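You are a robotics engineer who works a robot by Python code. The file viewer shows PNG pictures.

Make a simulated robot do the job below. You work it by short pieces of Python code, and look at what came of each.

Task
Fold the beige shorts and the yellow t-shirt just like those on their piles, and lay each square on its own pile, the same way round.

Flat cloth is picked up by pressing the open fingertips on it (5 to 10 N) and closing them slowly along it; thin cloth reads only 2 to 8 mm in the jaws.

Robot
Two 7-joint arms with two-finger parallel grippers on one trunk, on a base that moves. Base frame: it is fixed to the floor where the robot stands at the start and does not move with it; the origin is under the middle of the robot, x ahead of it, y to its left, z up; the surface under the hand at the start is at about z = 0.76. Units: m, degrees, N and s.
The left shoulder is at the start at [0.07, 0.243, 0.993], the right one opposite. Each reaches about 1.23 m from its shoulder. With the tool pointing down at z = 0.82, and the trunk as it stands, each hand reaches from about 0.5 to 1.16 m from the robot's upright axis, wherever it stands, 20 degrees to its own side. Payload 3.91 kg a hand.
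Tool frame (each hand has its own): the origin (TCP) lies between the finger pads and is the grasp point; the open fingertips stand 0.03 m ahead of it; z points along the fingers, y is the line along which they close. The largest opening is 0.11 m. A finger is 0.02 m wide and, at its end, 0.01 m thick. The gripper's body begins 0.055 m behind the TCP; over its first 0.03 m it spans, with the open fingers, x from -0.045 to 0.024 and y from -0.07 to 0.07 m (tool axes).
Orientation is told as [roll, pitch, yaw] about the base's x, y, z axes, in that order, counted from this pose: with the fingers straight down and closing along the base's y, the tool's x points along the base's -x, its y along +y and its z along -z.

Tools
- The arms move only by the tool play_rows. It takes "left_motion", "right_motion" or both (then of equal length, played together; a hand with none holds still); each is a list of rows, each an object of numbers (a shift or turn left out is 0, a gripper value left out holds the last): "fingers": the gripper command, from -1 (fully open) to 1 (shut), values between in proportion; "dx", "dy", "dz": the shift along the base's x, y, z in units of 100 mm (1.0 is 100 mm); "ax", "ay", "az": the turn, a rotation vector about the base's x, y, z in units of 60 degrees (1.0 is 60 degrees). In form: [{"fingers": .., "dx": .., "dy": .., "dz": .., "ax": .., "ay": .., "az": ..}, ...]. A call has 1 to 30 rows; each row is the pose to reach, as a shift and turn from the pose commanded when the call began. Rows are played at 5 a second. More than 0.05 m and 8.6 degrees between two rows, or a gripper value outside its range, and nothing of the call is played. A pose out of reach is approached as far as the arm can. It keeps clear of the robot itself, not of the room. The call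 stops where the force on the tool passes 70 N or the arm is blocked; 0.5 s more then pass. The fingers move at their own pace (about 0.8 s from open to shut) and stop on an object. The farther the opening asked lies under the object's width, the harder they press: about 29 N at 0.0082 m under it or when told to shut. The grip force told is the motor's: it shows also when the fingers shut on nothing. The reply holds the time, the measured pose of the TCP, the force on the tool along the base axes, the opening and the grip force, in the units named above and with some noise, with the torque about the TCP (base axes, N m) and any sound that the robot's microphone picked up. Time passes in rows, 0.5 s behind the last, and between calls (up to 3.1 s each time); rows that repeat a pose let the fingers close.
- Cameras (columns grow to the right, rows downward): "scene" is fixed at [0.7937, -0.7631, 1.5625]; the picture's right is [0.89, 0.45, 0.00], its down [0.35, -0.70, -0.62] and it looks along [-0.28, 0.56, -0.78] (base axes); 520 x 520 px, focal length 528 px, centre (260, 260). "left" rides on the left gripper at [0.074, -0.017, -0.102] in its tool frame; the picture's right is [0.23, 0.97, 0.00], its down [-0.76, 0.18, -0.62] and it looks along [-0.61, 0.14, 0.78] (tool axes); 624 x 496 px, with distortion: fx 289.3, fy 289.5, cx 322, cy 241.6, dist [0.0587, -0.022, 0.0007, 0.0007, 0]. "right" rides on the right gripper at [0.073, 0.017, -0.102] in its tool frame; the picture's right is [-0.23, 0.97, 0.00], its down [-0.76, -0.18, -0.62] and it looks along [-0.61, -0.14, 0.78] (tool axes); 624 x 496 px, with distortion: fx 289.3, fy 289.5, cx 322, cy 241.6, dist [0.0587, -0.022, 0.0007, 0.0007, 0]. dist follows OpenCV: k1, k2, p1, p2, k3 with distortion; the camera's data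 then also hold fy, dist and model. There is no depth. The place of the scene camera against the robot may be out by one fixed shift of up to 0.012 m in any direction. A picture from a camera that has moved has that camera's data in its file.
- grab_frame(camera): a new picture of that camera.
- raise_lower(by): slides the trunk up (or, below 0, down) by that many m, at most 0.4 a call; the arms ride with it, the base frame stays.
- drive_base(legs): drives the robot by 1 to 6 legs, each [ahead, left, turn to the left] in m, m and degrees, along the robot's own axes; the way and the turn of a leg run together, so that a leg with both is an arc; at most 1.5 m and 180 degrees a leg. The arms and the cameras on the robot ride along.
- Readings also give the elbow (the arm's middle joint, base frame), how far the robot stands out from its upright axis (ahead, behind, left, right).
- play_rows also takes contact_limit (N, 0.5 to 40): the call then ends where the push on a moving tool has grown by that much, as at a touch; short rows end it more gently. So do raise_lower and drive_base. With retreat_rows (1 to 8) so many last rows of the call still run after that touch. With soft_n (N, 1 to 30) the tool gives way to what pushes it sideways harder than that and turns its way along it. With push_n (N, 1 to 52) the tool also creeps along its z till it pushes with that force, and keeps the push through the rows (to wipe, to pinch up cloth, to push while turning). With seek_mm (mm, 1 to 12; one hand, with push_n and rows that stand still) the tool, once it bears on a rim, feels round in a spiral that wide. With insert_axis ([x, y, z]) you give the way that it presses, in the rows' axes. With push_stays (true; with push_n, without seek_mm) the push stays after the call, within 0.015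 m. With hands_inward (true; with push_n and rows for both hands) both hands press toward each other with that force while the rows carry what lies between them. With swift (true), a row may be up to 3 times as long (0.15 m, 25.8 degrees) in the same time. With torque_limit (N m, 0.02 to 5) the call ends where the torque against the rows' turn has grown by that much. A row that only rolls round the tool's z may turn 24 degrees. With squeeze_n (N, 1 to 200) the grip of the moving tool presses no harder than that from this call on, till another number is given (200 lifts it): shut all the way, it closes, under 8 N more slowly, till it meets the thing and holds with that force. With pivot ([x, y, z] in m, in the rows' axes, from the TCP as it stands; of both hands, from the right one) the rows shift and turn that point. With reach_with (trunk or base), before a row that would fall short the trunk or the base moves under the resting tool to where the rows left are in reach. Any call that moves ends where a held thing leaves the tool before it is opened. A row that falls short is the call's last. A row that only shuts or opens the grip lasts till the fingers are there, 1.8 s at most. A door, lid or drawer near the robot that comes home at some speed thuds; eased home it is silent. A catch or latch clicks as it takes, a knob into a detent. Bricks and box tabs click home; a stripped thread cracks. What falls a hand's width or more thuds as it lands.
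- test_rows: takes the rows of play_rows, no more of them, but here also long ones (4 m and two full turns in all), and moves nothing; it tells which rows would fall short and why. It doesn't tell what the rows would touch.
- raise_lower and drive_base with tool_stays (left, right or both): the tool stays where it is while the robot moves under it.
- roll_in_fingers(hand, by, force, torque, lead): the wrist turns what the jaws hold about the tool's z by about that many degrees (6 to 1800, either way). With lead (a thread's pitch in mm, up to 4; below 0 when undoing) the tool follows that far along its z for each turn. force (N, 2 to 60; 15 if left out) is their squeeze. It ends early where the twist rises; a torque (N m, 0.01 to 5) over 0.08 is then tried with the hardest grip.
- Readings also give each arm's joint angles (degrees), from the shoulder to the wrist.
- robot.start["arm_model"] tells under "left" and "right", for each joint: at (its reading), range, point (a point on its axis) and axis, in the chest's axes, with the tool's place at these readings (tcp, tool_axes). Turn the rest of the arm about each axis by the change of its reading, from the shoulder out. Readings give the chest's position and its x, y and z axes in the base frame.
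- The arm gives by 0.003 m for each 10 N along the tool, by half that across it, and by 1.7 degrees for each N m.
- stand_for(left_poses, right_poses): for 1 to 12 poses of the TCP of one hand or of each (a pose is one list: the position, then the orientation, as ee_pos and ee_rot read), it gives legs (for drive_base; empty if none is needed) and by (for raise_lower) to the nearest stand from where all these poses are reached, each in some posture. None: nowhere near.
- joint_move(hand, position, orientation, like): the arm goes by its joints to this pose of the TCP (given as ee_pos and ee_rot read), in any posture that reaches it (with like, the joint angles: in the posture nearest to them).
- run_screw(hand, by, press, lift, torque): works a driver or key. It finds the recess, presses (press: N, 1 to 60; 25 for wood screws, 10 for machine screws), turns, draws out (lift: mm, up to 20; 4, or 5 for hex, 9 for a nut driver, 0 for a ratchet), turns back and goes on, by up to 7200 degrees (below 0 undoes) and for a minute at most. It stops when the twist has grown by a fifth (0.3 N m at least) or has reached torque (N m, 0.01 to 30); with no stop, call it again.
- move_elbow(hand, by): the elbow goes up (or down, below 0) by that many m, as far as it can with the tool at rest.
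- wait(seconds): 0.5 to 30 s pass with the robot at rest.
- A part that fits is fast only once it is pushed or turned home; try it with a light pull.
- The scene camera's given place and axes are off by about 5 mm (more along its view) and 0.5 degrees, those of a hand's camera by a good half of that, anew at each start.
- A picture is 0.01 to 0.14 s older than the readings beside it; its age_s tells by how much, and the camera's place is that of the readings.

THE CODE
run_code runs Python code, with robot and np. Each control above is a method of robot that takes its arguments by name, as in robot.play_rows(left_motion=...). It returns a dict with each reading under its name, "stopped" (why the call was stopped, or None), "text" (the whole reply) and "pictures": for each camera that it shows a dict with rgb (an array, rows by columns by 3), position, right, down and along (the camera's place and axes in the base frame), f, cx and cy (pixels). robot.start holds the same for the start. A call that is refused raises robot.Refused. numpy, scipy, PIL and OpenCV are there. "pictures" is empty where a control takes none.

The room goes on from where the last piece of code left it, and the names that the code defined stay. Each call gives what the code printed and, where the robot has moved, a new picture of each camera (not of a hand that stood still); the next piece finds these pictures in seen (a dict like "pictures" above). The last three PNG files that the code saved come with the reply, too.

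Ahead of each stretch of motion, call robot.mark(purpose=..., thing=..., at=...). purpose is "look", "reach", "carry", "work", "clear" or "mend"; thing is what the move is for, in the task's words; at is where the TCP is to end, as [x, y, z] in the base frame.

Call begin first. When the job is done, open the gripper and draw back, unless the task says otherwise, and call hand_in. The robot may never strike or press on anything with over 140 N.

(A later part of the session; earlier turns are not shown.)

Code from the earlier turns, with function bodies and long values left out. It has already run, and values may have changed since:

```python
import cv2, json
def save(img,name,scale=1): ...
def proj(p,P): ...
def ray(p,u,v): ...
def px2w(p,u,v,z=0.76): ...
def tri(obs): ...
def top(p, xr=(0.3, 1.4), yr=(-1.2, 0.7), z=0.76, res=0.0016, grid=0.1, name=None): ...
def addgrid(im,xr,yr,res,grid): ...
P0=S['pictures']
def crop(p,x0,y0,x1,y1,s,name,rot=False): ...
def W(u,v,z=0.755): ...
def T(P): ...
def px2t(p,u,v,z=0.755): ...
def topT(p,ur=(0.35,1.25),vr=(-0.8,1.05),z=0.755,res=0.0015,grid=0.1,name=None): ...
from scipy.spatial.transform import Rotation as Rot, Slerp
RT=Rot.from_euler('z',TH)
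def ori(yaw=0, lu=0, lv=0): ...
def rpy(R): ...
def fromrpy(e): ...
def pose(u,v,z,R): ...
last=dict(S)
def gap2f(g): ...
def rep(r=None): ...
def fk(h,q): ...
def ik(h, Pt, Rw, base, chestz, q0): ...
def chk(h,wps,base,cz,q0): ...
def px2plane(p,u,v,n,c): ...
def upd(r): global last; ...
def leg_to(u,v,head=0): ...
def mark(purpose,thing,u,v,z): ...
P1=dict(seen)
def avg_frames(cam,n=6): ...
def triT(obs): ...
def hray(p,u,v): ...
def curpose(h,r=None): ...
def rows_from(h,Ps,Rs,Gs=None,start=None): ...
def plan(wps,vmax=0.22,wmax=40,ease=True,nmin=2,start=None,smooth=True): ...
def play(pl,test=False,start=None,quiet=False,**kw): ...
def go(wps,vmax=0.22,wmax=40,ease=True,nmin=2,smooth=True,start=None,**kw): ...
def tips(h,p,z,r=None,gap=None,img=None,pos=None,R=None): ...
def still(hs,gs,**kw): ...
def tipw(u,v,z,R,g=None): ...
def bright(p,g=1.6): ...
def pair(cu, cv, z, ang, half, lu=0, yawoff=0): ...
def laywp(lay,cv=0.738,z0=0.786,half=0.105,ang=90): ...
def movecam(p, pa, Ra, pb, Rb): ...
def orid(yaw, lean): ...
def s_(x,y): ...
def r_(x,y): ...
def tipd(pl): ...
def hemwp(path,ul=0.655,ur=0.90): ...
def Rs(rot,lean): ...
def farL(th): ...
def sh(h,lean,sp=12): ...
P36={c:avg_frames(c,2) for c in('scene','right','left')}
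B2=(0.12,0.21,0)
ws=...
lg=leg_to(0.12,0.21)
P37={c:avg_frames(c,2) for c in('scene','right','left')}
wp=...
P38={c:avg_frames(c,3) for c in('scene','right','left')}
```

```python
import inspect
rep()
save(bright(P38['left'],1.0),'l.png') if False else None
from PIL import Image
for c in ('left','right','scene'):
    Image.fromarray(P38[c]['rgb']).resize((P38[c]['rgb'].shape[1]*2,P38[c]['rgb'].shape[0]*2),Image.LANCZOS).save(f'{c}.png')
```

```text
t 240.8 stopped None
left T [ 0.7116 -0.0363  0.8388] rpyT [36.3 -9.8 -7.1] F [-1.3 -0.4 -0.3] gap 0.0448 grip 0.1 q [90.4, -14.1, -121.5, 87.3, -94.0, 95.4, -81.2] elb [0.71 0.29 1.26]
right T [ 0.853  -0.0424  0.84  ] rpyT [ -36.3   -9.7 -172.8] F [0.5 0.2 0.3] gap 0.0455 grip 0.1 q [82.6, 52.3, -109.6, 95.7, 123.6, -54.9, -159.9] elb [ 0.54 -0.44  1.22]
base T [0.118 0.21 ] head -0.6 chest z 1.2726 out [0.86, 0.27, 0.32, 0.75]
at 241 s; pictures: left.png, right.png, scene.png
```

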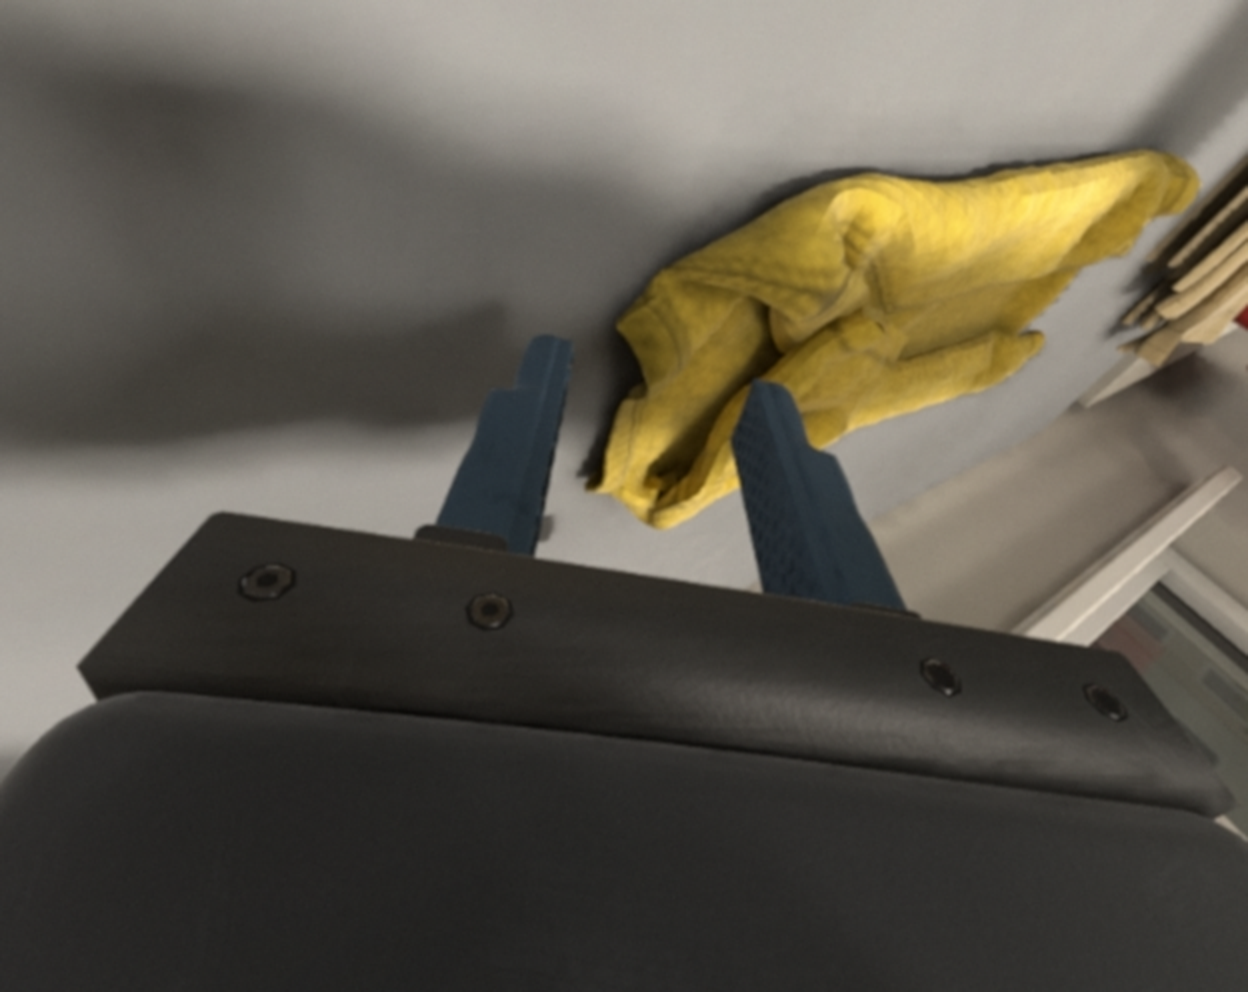

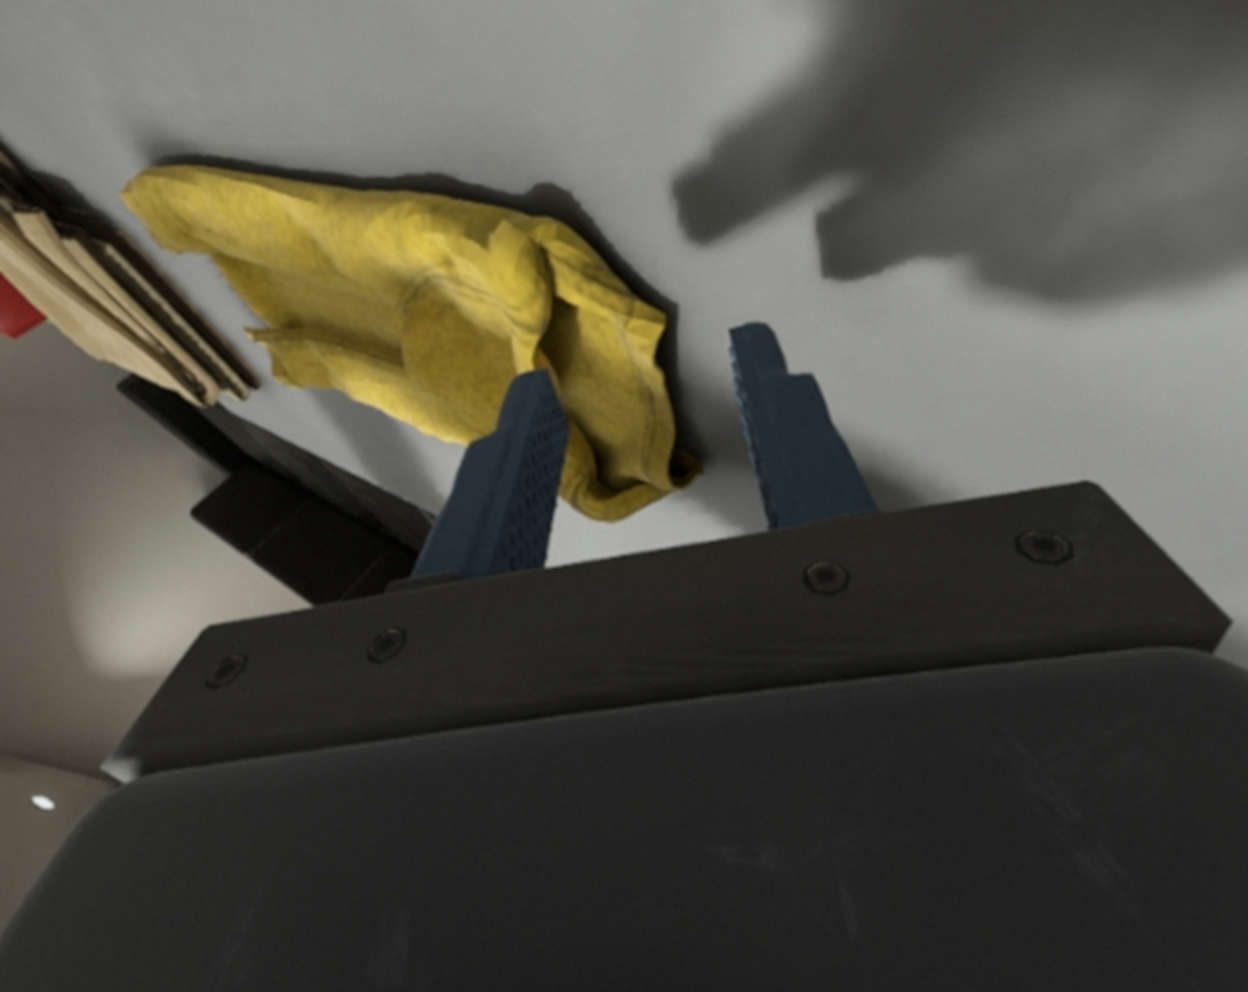

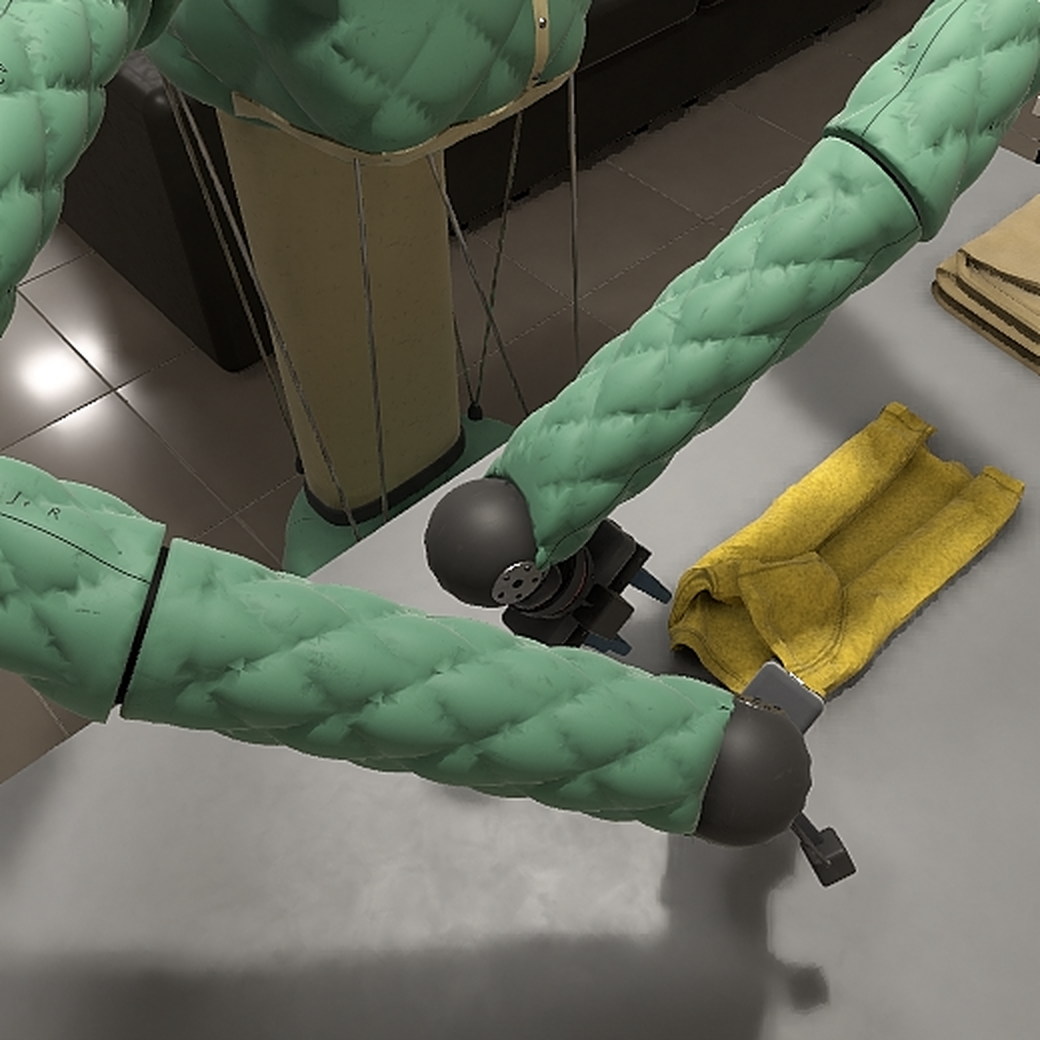

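```python
PL=avg_frames('left',8); PR=avg_frames('right',8); PS=avg_frames('scene',8)
def gcrop(p,x0,y0,x1,y1,s,name,g=1.3,step=10):
    im=np.clip(p['rgb'][y0:y1,x0:x1].astype(float)*g,0,255).astype(np.uint8)
    im=cv2.resize(im,None,fx=s,fy=s,interpolation=cv2.INTER_CUBIC).copy()
    for x in range((x0//step+1)*step,x1,step):
        X=int((x-x0+0.5)*s); cv2.line(im,(X,0),(X,8),(255,0,0),1); 
        if x%20==0: cv2.putText(im,str(x),(X-12,20),0,0.4,(255,0,0),1)
    for y in range((y0//step+1)*step,y1,step):
        Y=int((y-y0+0.5)*s); cv2.line(im,(0,Y),(8,Y),(255,0,0),1)
        if y%20==0: cv2.putText(im,str(y),(10,Y+4),0,0.4,(255,0,0),1)
    for x in range((x0//20+1)*20,x1,20):
        for y in range((y0//20+1)*20,y1,20):
            cv2.circle(im,(int((x-x0+0.5)*s),int((y-y0+0.5)*s)),1,(0,0,255),-1)
    Image.fromarray(im).save(name)
gcrop(PL,280,70,490,280,5,'a.png',1.2); gcrop(PR,180,70,390,280,5,'b.png',1.5); gcrop(PS,320,190,520,380,5,'c.png',1.3)
```

```text
at 241 s; pictures: a.png, b.png, c.png
```

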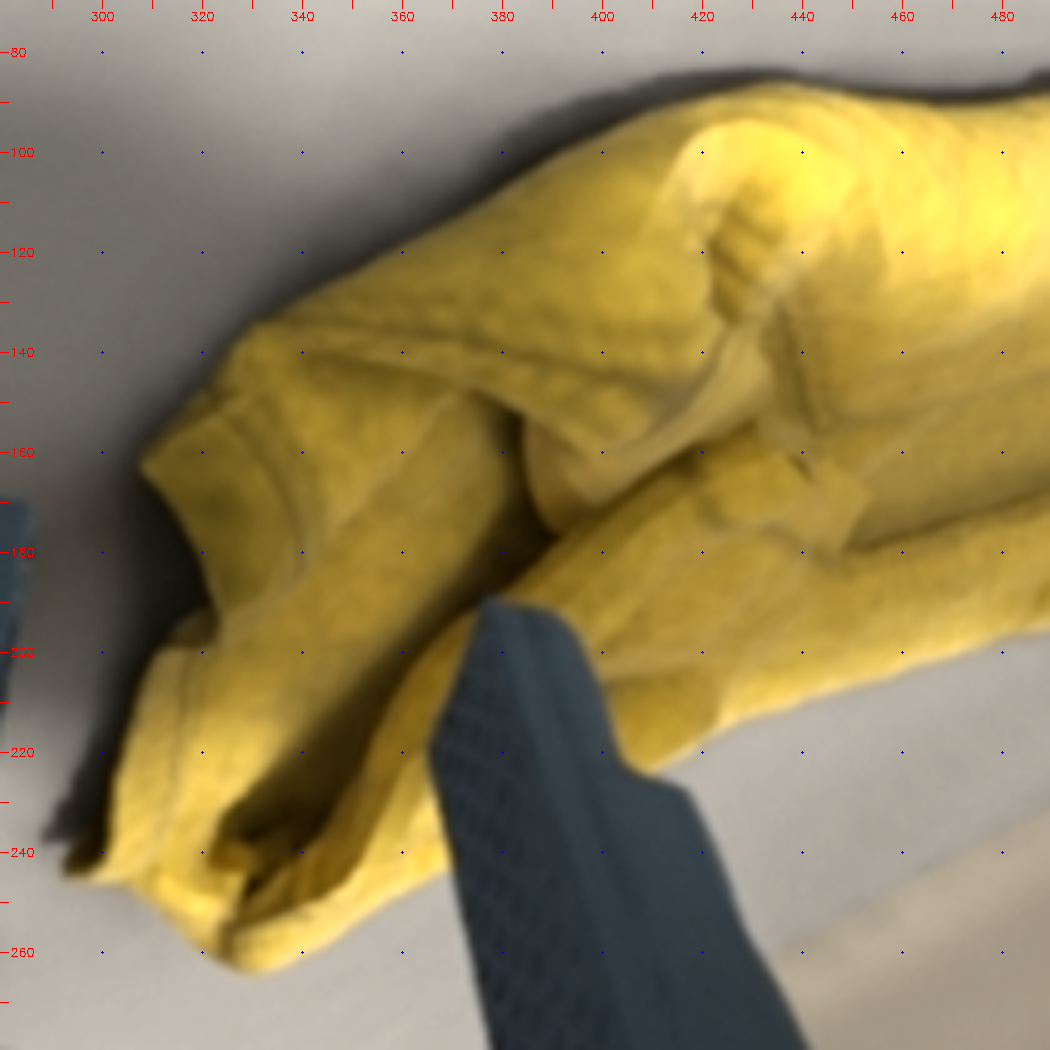

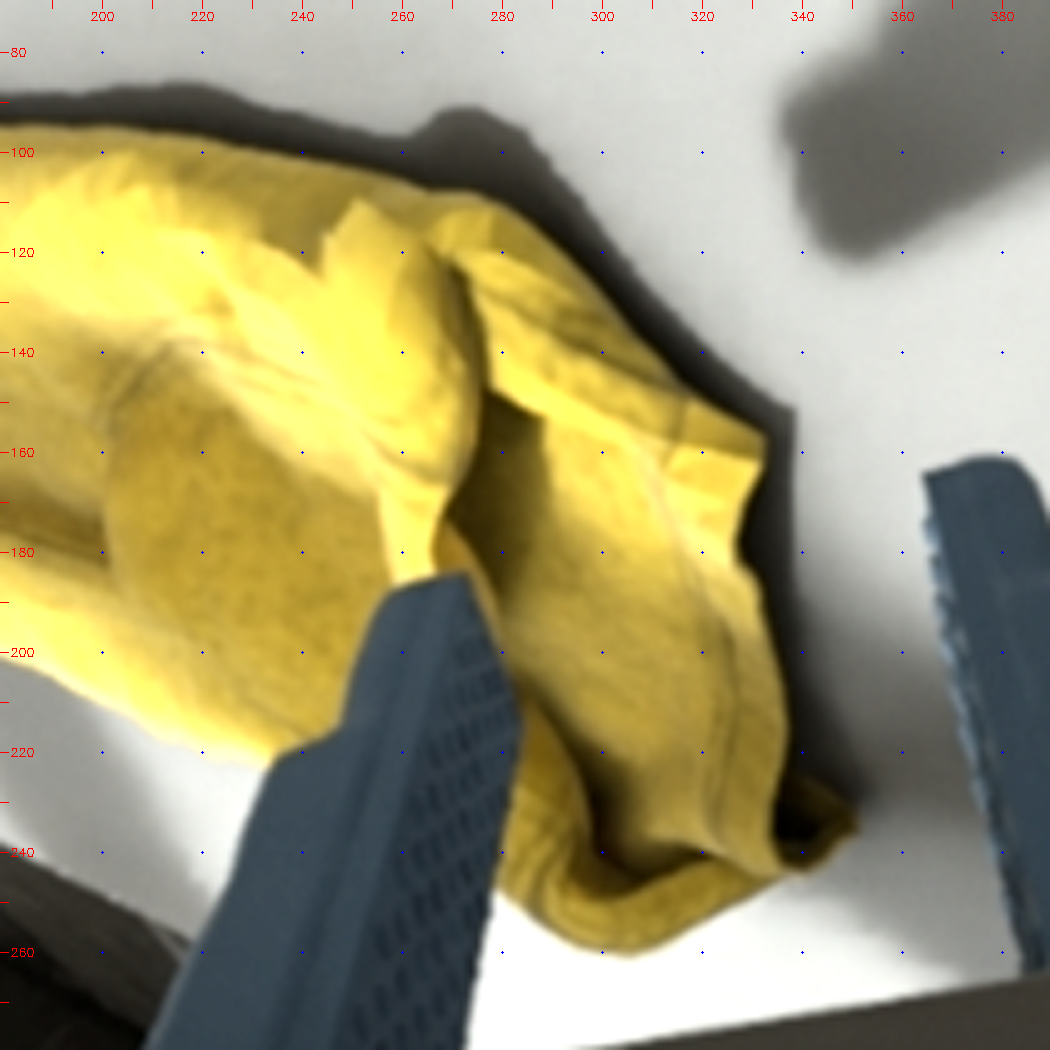

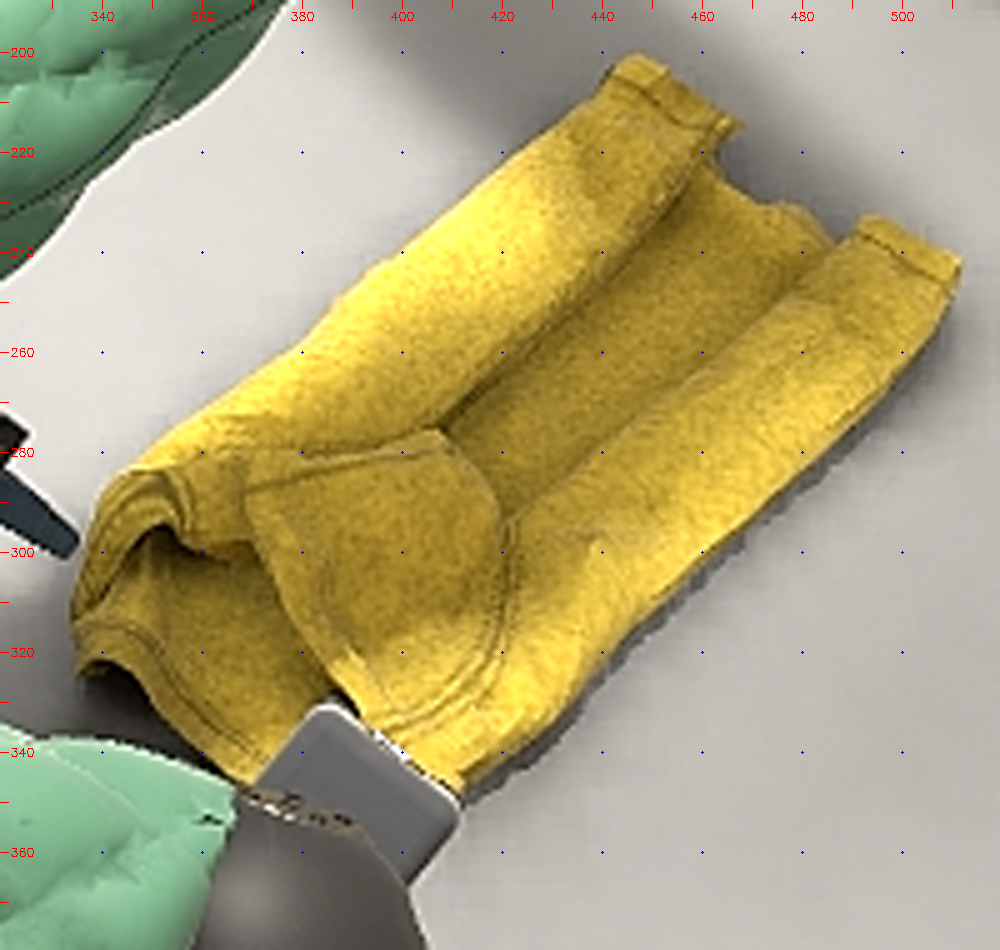

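```python
print('near collar tip',triT([(PL,308,163),(PR,351,234)]), triT([(PL,308,163),(PR,351,234),(PS,335,324)]))
print('far collar tip',triT([(PL,292,244),(PR,333,157)]))
print('near collar base (seam)',triT([(PL,330,150),(PR,324,239)]))
print('collar wave top',triT([(PL,323,195),(PR,336,241)]))
print('sleeve corner',triT([(PL,418,163),(PS,369,288)]), triT([(PR,235,221),(PS,369,288)]))
print('sleeve hem corner2',triT([(PL,448,180),(PS,407,276)]))
print('cams',[np.round(T(np.array(p['position'])),3) for p in (PL,PR)])
for nm,pts,p in (('L near edge',[(330,135),(350,123),(370,113),(390,101),(410,91),(435,86),(470,90)],PL),('R far edge',[(333,157),(318,149),(300,130),(280,111),(265,108),(240,102),(200,95)],PR),('R near outline',[(335,245),(320,253),(305,260),(290,255),(280,248)],PR),('L far outline',[(305,246),(318,257),(331,264),(350,254),(368,243)],PL)):
    print(nm)
    for x,y in pts:
        print('  ',(x,y),[np.round(px2t(p,x,y,z)[:2],3).tolist() for z in (0.765,0.775,0.785,0.795)])
a=topT(bright(PL,1.2),(0.66,0.90),(-0.05,0.2),0.775,0.0004,0.02); b=topT(bright(PR,1.4),(0.66,0.90),(-0.05,0.2),0.775,0.0004,0.02); c=topT(bright(PS,1.3),(0.66,0.90),(-0.05,0.2),0.775,0.0004,0.02)
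Image.fromarray(np.hstack([a,b,c])).save('a.png')
```

```text
near collar tip (array([0.7408, 0.007 , 0.7629]), [[-3.1, -0.8], [-2.3, 0.5]]) (array([0.7397, 0.0045, 0.7625]), [[-6.0, -1.8], [0.3, 1.8], [2.2, -1.4]])
far collar tip (array([0.8289, 0.0057, 0.7667]), [[-3.2, -0.7], [-4.2, 1.1]])
near collar base (seam) (array([0.7325, 0.028 , 0.7685]), [[6.2, 2.3], [4.6, -1.3]])
collar wave top (array([0.753 , 0.0091, 0.7836]), [[-3.8, -1.2], [-3.1, 0.9]])
sleeve corner (array([0.7374, 0.0879, 0.7927]), [[-5.2, 0.8], [0.3, -2.1]]) (array([0.7544, 0.0914, 0.8032]), [[16.5, 8.8], [10.0, -1.0]])
sleeve hem corner2 (array([0.7695, 0.1551, 0.7955]), [[-1.9, 0.3], [0.1, -0.9]])
cams [array([ 0.618, -0.099,  0.898]), array([ 0.946, -0.106,  0.899])]
L near edge
   (330, 135) [[0.72, 0.021], [0.713, 0.012], [0.705, 0.003], [0.697, -0.006]]
   (350, 123) [[0.714, 0.036], [0.706, 0.026], [0.699, 0.015], [0.692, 0.005]]
   (370, 113) [[0.708, 0.051], [0.701, 0.04], [0.695, 0.029], [0.688, 0.017]]
   (390, 101) [[0.701, 0.066], [0.695, 0.054], [0.689, 0.042], [0.682, 0.029]]
   (410, 91) [[0.695, 0.083], [0.69, 0.069], [0.684, 0.055], [0.678, 0.042]]
   (435, 86) [[0.694, 0.109], [0.688, 0.093], [0.682, 0.077], [0.677, 0.062]]
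   (470, 90) [[0.7, 0.159], [0.693, 0.139], [0.687, 0.12], [0.681, 0.101]]
R far edge
   (333, 157) [[0.829, 0.003], [0.838, -0.005], [0.847, -0.013], [0.855, -0.021]]
   (318, 149) [[0.833, 0.015], [0.842, 0.006], [0.85, -0.003], [0.859, -0.012]]
   (300, 130) [[0.846, 0.026], [0.854, 0.016], [0.861, 0.006], [0.869, -0.003]]
   (280, 111) [[0.858, 0.039], [0.865, 0.028], [0.871, 0.017], [0.878, 0.007]]
   (265, 108) [[0.859, 0.052], [0.866, 0.04], [0.872, 0.029], [0.879, 0.017]]
   (240, 102) [[0.861, 0.076], [0.868, 0.062], [0.874, 0.049], [0.88, 0.035]]
   (200, 95) [[0.863, 0.12], [0.869, 0.103], [0.875, 0.087], [0.882, 0.07]]
R near outline
   (335, 245) [[0.718, 0.026], [0.735, 0.016], [0.752, 0.006], [0.769, -0.004]]
   (320, 253) [[0.689, 0.053], [0.708, 0.041], [0.727, 0.029], [0.747, 0.017]]
   (305, 260) [[0.656, 0.085], [0.677, 0.071], [0.699, 0.057], [0.721, 0.043]]
   (290, 255) [[0.651, 0.112], [0.673, 0.096], [0.695, 0.08], [0.717, 0.063]]
   (280, 248) [[0.66, 0.126], [0.681, 0.109], [0.702, 0.092], [0.724, 0.074]]
L far outline
   (305, 246) [[0.847, 0.028], [0.83, 0.019], [0.812, 0.009], [0.795, -0.001]]
   (318, 257) [[0.88, 0.053], [0.861, 0.041], [0.841, 0.03], [0.821, 0.018]]
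   (331, 264) [[0.912, 0.081], [0.89, 0.067], [0.868, 0.054], [0.846, 0.04]]
   (350, 254) [[0.907, 0.11], [0.885, 0.094], [0.863, 0.079], [0.842, 0.063]]
   (368, 243) [[0.897, 0.137], [0.876, 0.12], [0.855, 0.102], [0.834, 0.084]]
at 241 s; pictures: a.png
```

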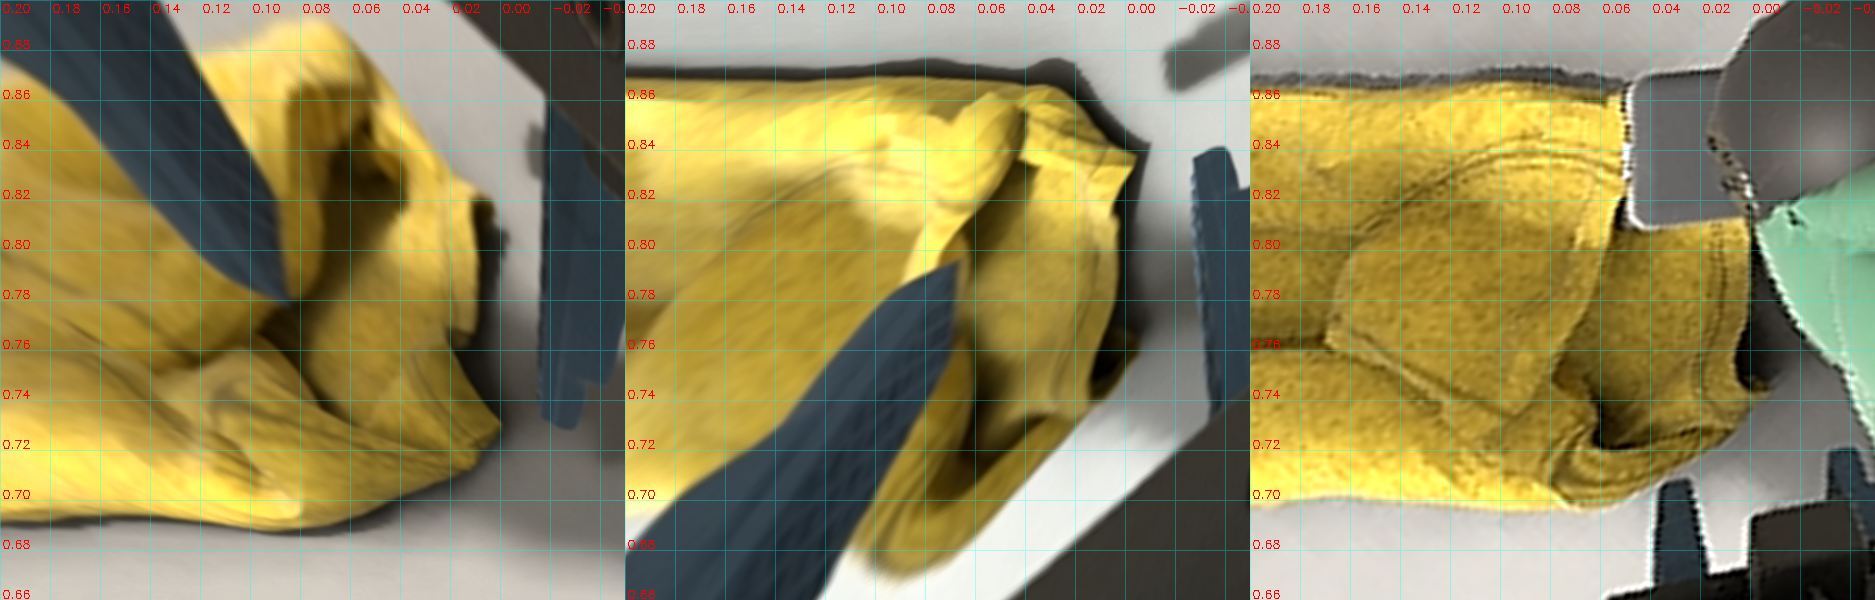

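```python
ks=[k for k in range(0,39) if f'P{k}' in globals()]
print([(k,list(globals()[f'P{k}'].keys()) if 'rgb' not in globals()[f'P{k}'] else 'single') for k in ks])
ims=[]
for k in ks:
    d=globals()[f'P{k}']
    if 'scene' in d:
        im=cv2.resize(d['scene']['rgb'],(390,390),interpolation=cv2.INTER_AREA).copy(); cv2.putText(im,str(k),(5,25),0,0.8,(255,0,0),2); ims.append(im)
while len(ims)%20: ims.append(np.zeros_like(ims[0]))
for j in range(len(ims)//20):
    Image.fromarray(np.vstack([np.hstack(ims[j*20+i*5:j*20+i*5+5]) for i in range(4)])).save(f'm{j}.png')
```

```text
[(0, ['scene', 'right', 'left']), (1, ['scene', 'right', 'left']), (2, ['scene', 'right', 'left']), (3, ['scene', 'right', 'left']), (4, ['scene', 'right', 'left']), (5, ['scene', 'right', 'left']), (6, ['left', 'right', 'scene']), (7, ['left', 'right', 'scene']), (8, ['left', 'right', 'scene']), (9, ['left', 'right', 'scene']), (10, ['scene', 'right', 'left']), (11, ['left', 'right']), (12, ['left', 'right']), (13, ['left', 'right']), (14, ['right', 'scene', 'left']), (15, ['right']), (16, ['right', 'scene']), (17, ['right', 'scene']), (18, ['right', 'scene', 'left']), (19, ['scene', 'left']), (20, ['scene', 'left', 'right']), (21, ['scene', 'left', 'right']), (22, ['scene', 'right']), (23, ['scene', 'right']), (24, ['scene', 'left']), (25, ['scene']), (26, ['scene']), (27, ['scene', 'left', 'right']), (28, ['left', 'right']), (29, ['left', 'right']), (30, ['scene']), (31, ['scene', 'right', 'left']), (32, ['scene', 'right', 'left']), (33, ['left', 'right']), (34, ['left', 'right']), (35, ['scene', 'right', 'left']), (36, ['scene', 'right', 'left']), (37, ['scene', 'right', 'left']), (38, ['scene', 'right', 'left'])]
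at 241 s; pictures: m0.png, m1.png
```

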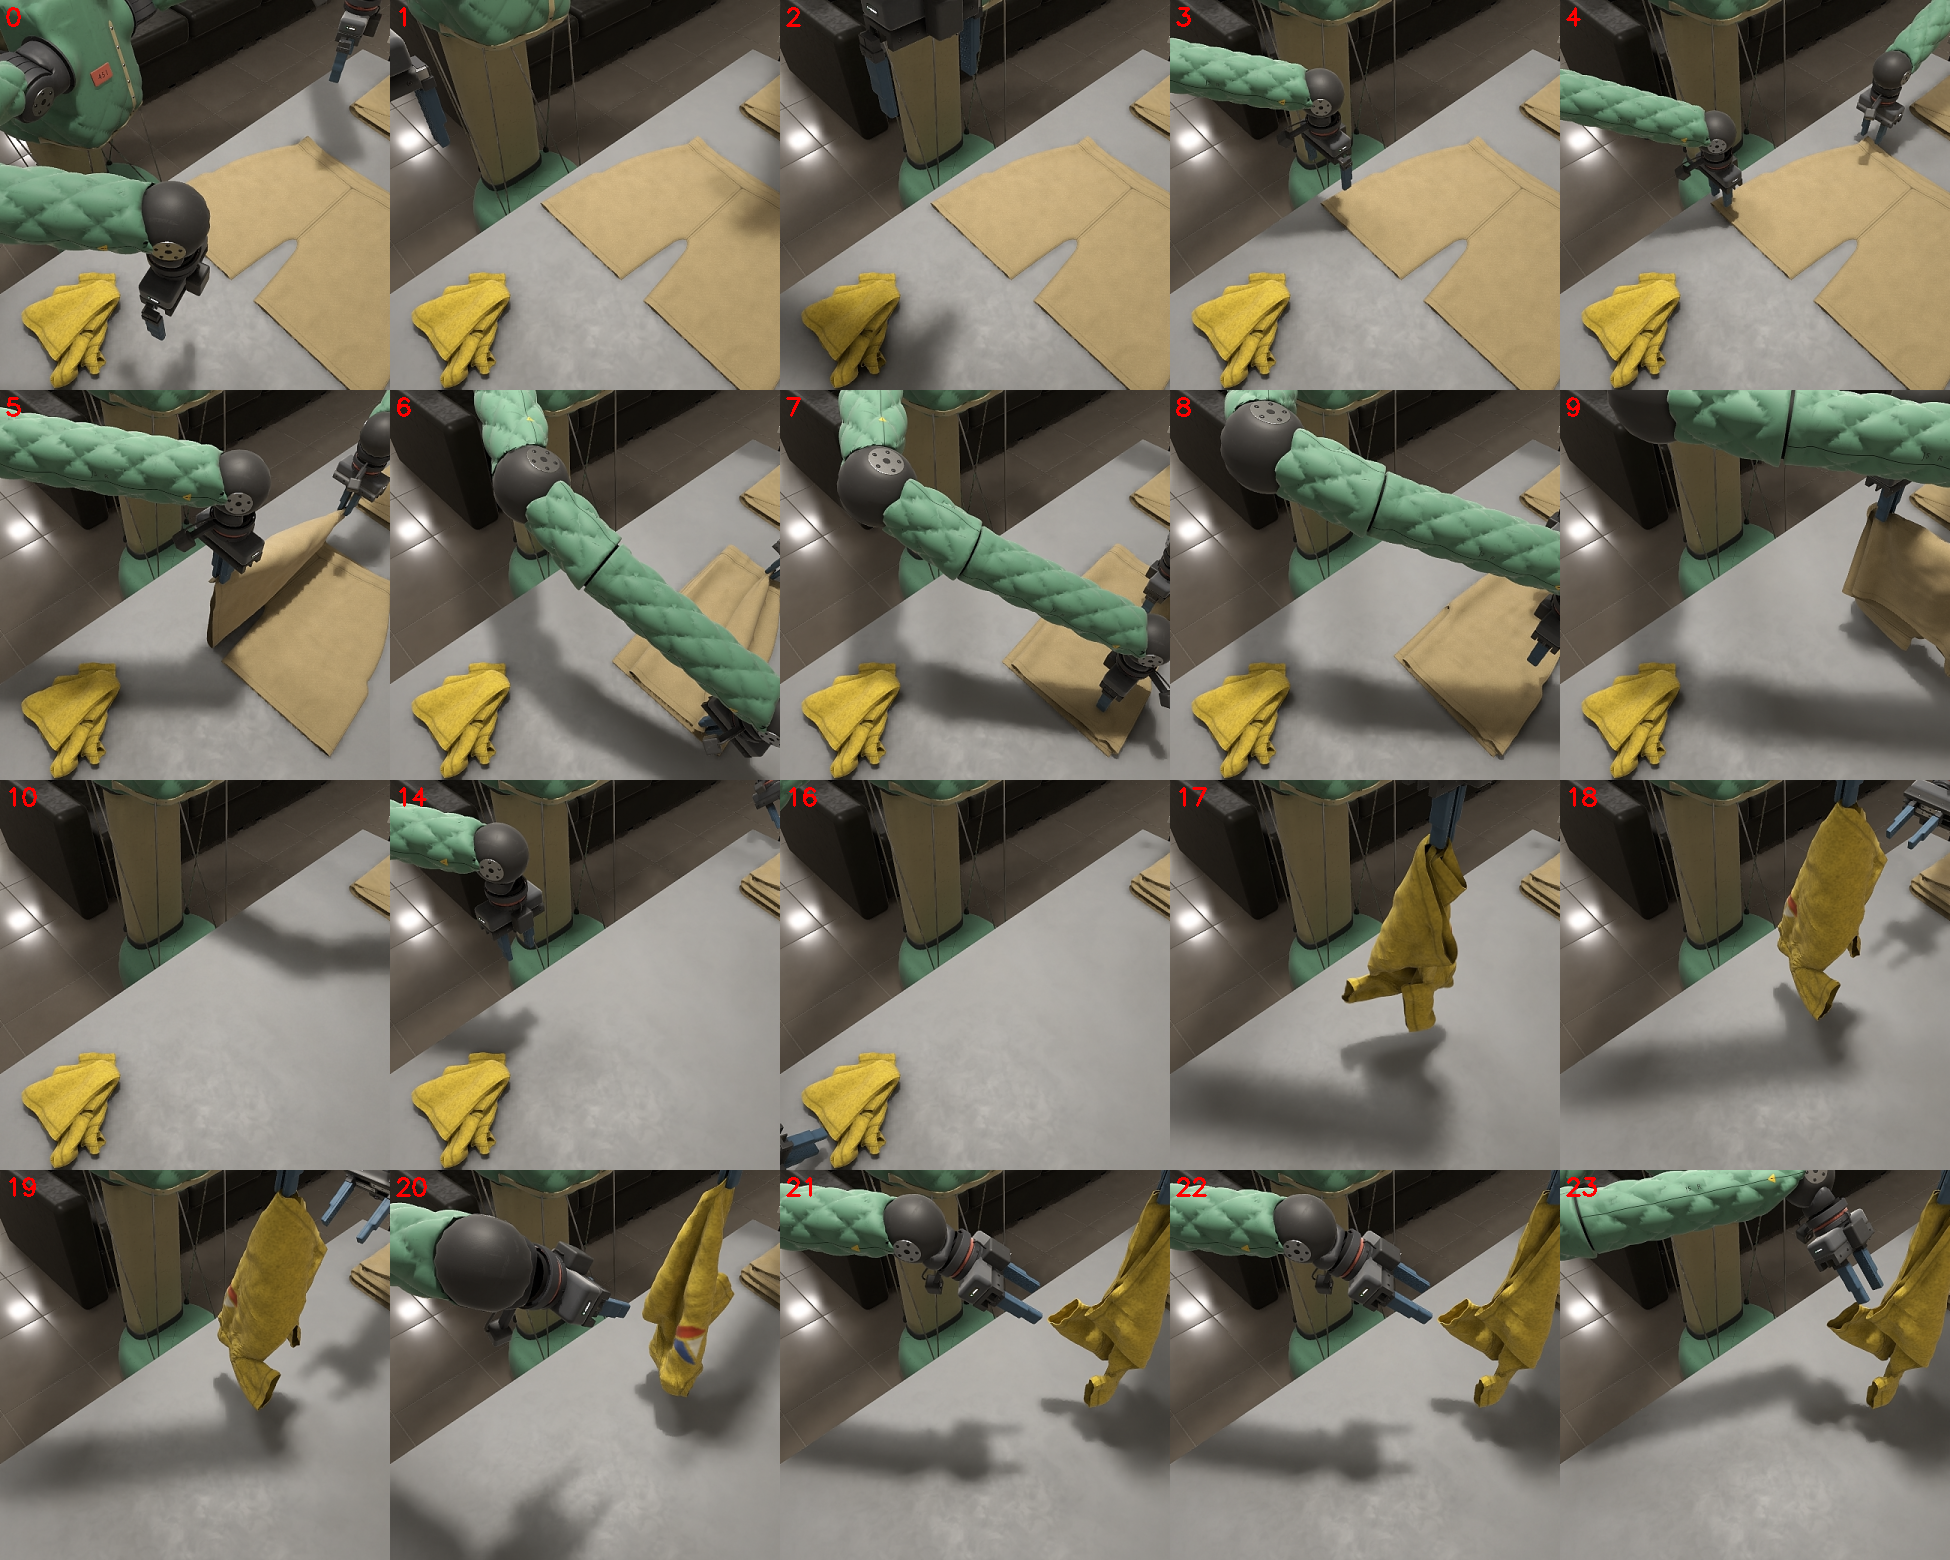

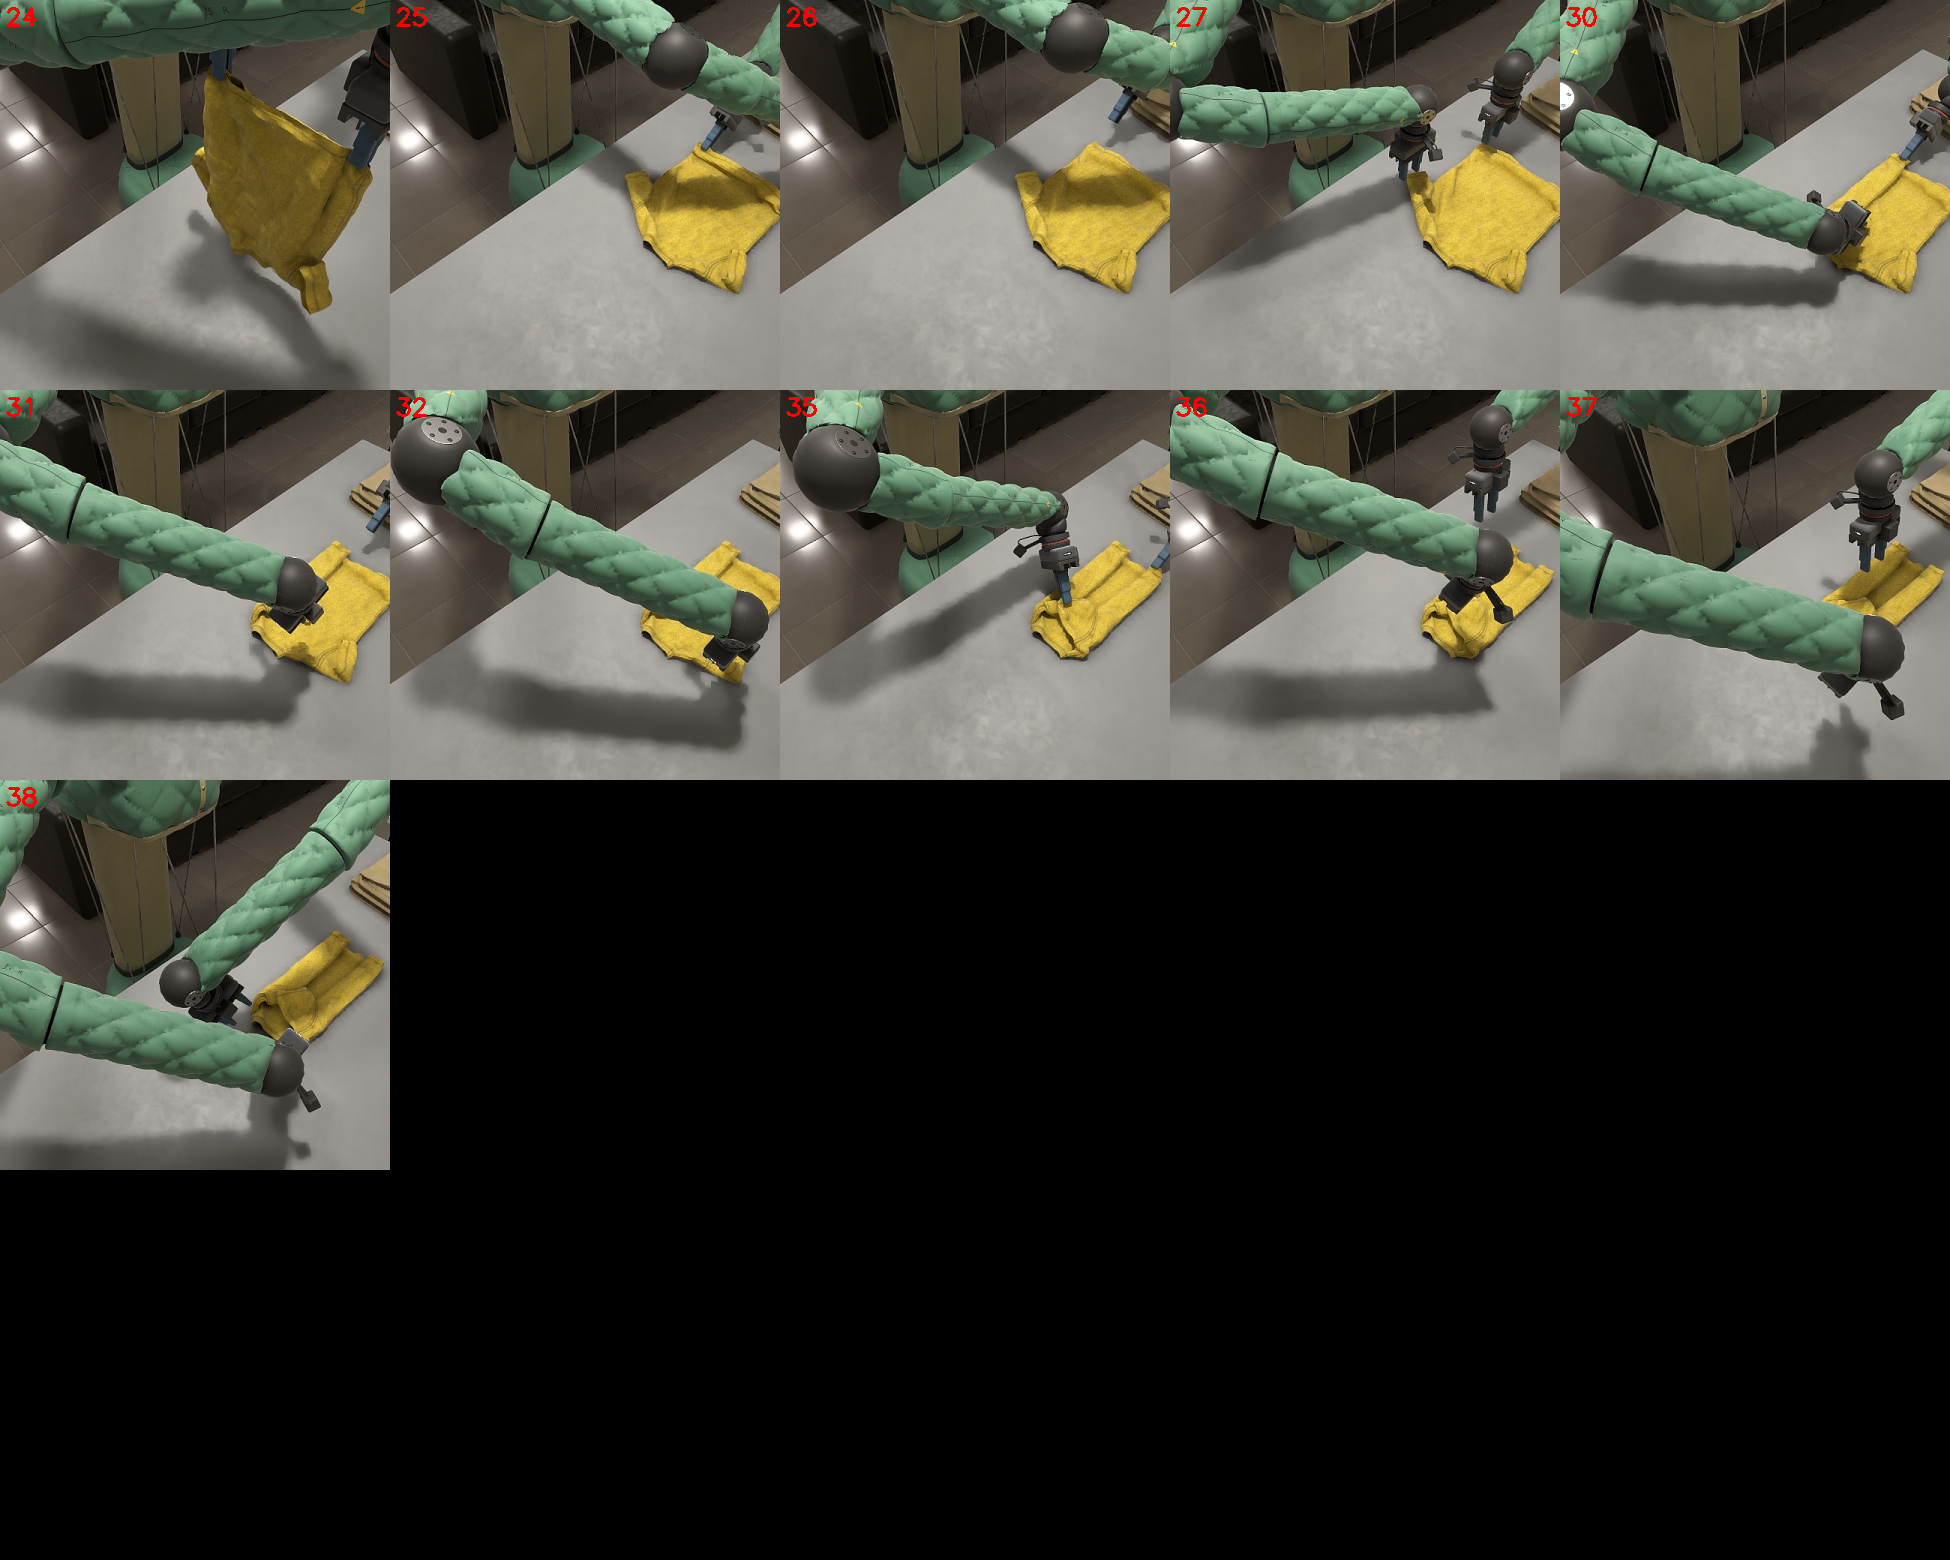

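```python
c0=W(0.968,-0.507,0.793); out=[]
for k in ks:
    d=globals()[f'P{k}']
    for c in ('right','left'):
        if c in d:
            p=d[c]; uv=proj(p,c0[None])[0]; dist=np.linalg.norm(np.array(p['position'])-c0)
            if np.all(np.isfinite(uv)) and 20<uv[0]<604 and 20<uv[1]<300 and np.dot(c0-np.array(p['position']),p['along'])>0: out.append((round(dist,2),k,c,np.round(uv).tolist(),np.round(T(np.array(p['position'])),2).tolist()))
for o in sorted(out): print(o)
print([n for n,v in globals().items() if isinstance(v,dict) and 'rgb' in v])
```

```text
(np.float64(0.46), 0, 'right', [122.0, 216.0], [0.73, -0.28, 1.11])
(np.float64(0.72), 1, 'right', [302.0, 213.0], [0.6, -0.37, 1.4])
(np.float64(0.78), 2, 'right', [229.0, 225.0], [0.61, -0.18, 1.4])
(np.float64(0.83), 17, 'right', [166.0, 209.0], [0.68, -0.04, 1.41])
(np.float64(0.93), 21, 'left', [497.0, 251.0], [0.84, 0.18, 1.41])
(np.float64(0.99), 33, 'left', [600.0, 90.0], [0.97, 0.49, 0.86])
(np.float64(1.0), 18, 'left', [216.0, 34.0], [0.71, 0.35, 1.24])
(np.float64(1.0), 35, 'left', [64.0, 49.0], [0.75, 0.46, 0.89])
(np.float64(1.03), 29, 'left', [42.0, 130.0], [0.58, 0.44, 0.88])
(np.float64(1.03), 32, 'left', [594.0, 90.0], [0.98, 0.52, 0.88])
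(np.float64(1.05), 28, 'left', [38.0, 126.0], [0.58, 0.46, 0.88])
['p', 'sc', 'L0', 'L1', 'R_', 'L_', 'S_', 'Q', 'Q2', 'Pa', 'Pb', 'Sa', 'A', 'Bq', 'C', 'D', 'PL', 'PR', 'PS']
at 241 s; pictures: none, as the robot has not moved
```

```python
a=topT(bright(P0['right'],1.4),(0.82,1.12),(-0.66,-0.36),0.793,0.0005,0.05); b=topT(bright(P1['right'],1.4),(0.82,1.12),(-0.66,-0.36),0.793,0.0005,0.05)
c=cv2.resize(bright(P0['right'],1.4)['rgb'][130:300,30:200],(600,600),interpolation=cv2.INTER_CUBIC)
Image.fromarray(np.hstack([a,b,c])).save('a.png')
ims=[]
for k in (35,36,37):
    ims.append(bright(globals()[f'P{k}']['left'],1.2)['rgb'])
Image.fromarray(np.hstack(ims)).save('b.png')
ims=[topT(bright(P36['left'],1.2),(0.66,0.90),(0.2,0.44),0.77,0.0004,0.02),topT(bright(P37['left'],1.2),(0.66,0.90),(0.2,0.44),0.77,0.0004,0.02),topT(bright(PS,1.3),(0.66,0.90),(0.2,0.44),0.77,0.0004,0.02)]
Image.fromarray(np.hstack(ims)).save('c.png')
print([np.round(T(np.array(globals()[f'P{k}']['left']['position'])),3) for k in (35,36,37)])
```

```text
Traceback (most recent call last):
  File "code105", line 3, in <module>
    Image.fromarray(np.hstack([a,b,c])).save('a.png')
                    ~~~~~~~~~^^^^^^^^^
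ValueError: all the input array dimensions except for the concatenation axis must match exactly, but along dimension 0, the array at index 0 has size 601 and the array at index 2 has size 600
at 241 s; pictures: none, as the robot has not moved
```

```python
def hs(ims,name):
    H=min(i.shape[0] for i in ims); Image.fromarray(np.hstack([i[:H] for i in ims])).save(name)
hs([a,b,c],'a.png')
hs([bright(globals()[f'P{k}']['left'],1.2)['rgb'] for k in (35,36,37)],'b.png')
hs([topT(bright(P36['left'],1.2),(0.66,0.90),(0.2,0.44),0.77,0.0004,0.02),topT(bright(P37['left'],1.2),(0.66,0.90),(0.2,0.44),0.77,0.0004,0.02),topT(bright(PS,1.3),(0.66,0.90),(0.2,0.44),0.77,0.0004,0.02)],'c.png')
print([np.round(T(np.array(globals()[f'P{k}']['left']['position'])),3) for k in (35,36,37)])
```

```text
[array([0.752, 0.463, 0.886]), array([0.56 , 0.282, 1.015]), array([0.653, 0.148, 1.014])]
at 241 s; pictures: a.png, b.png, c.png
```

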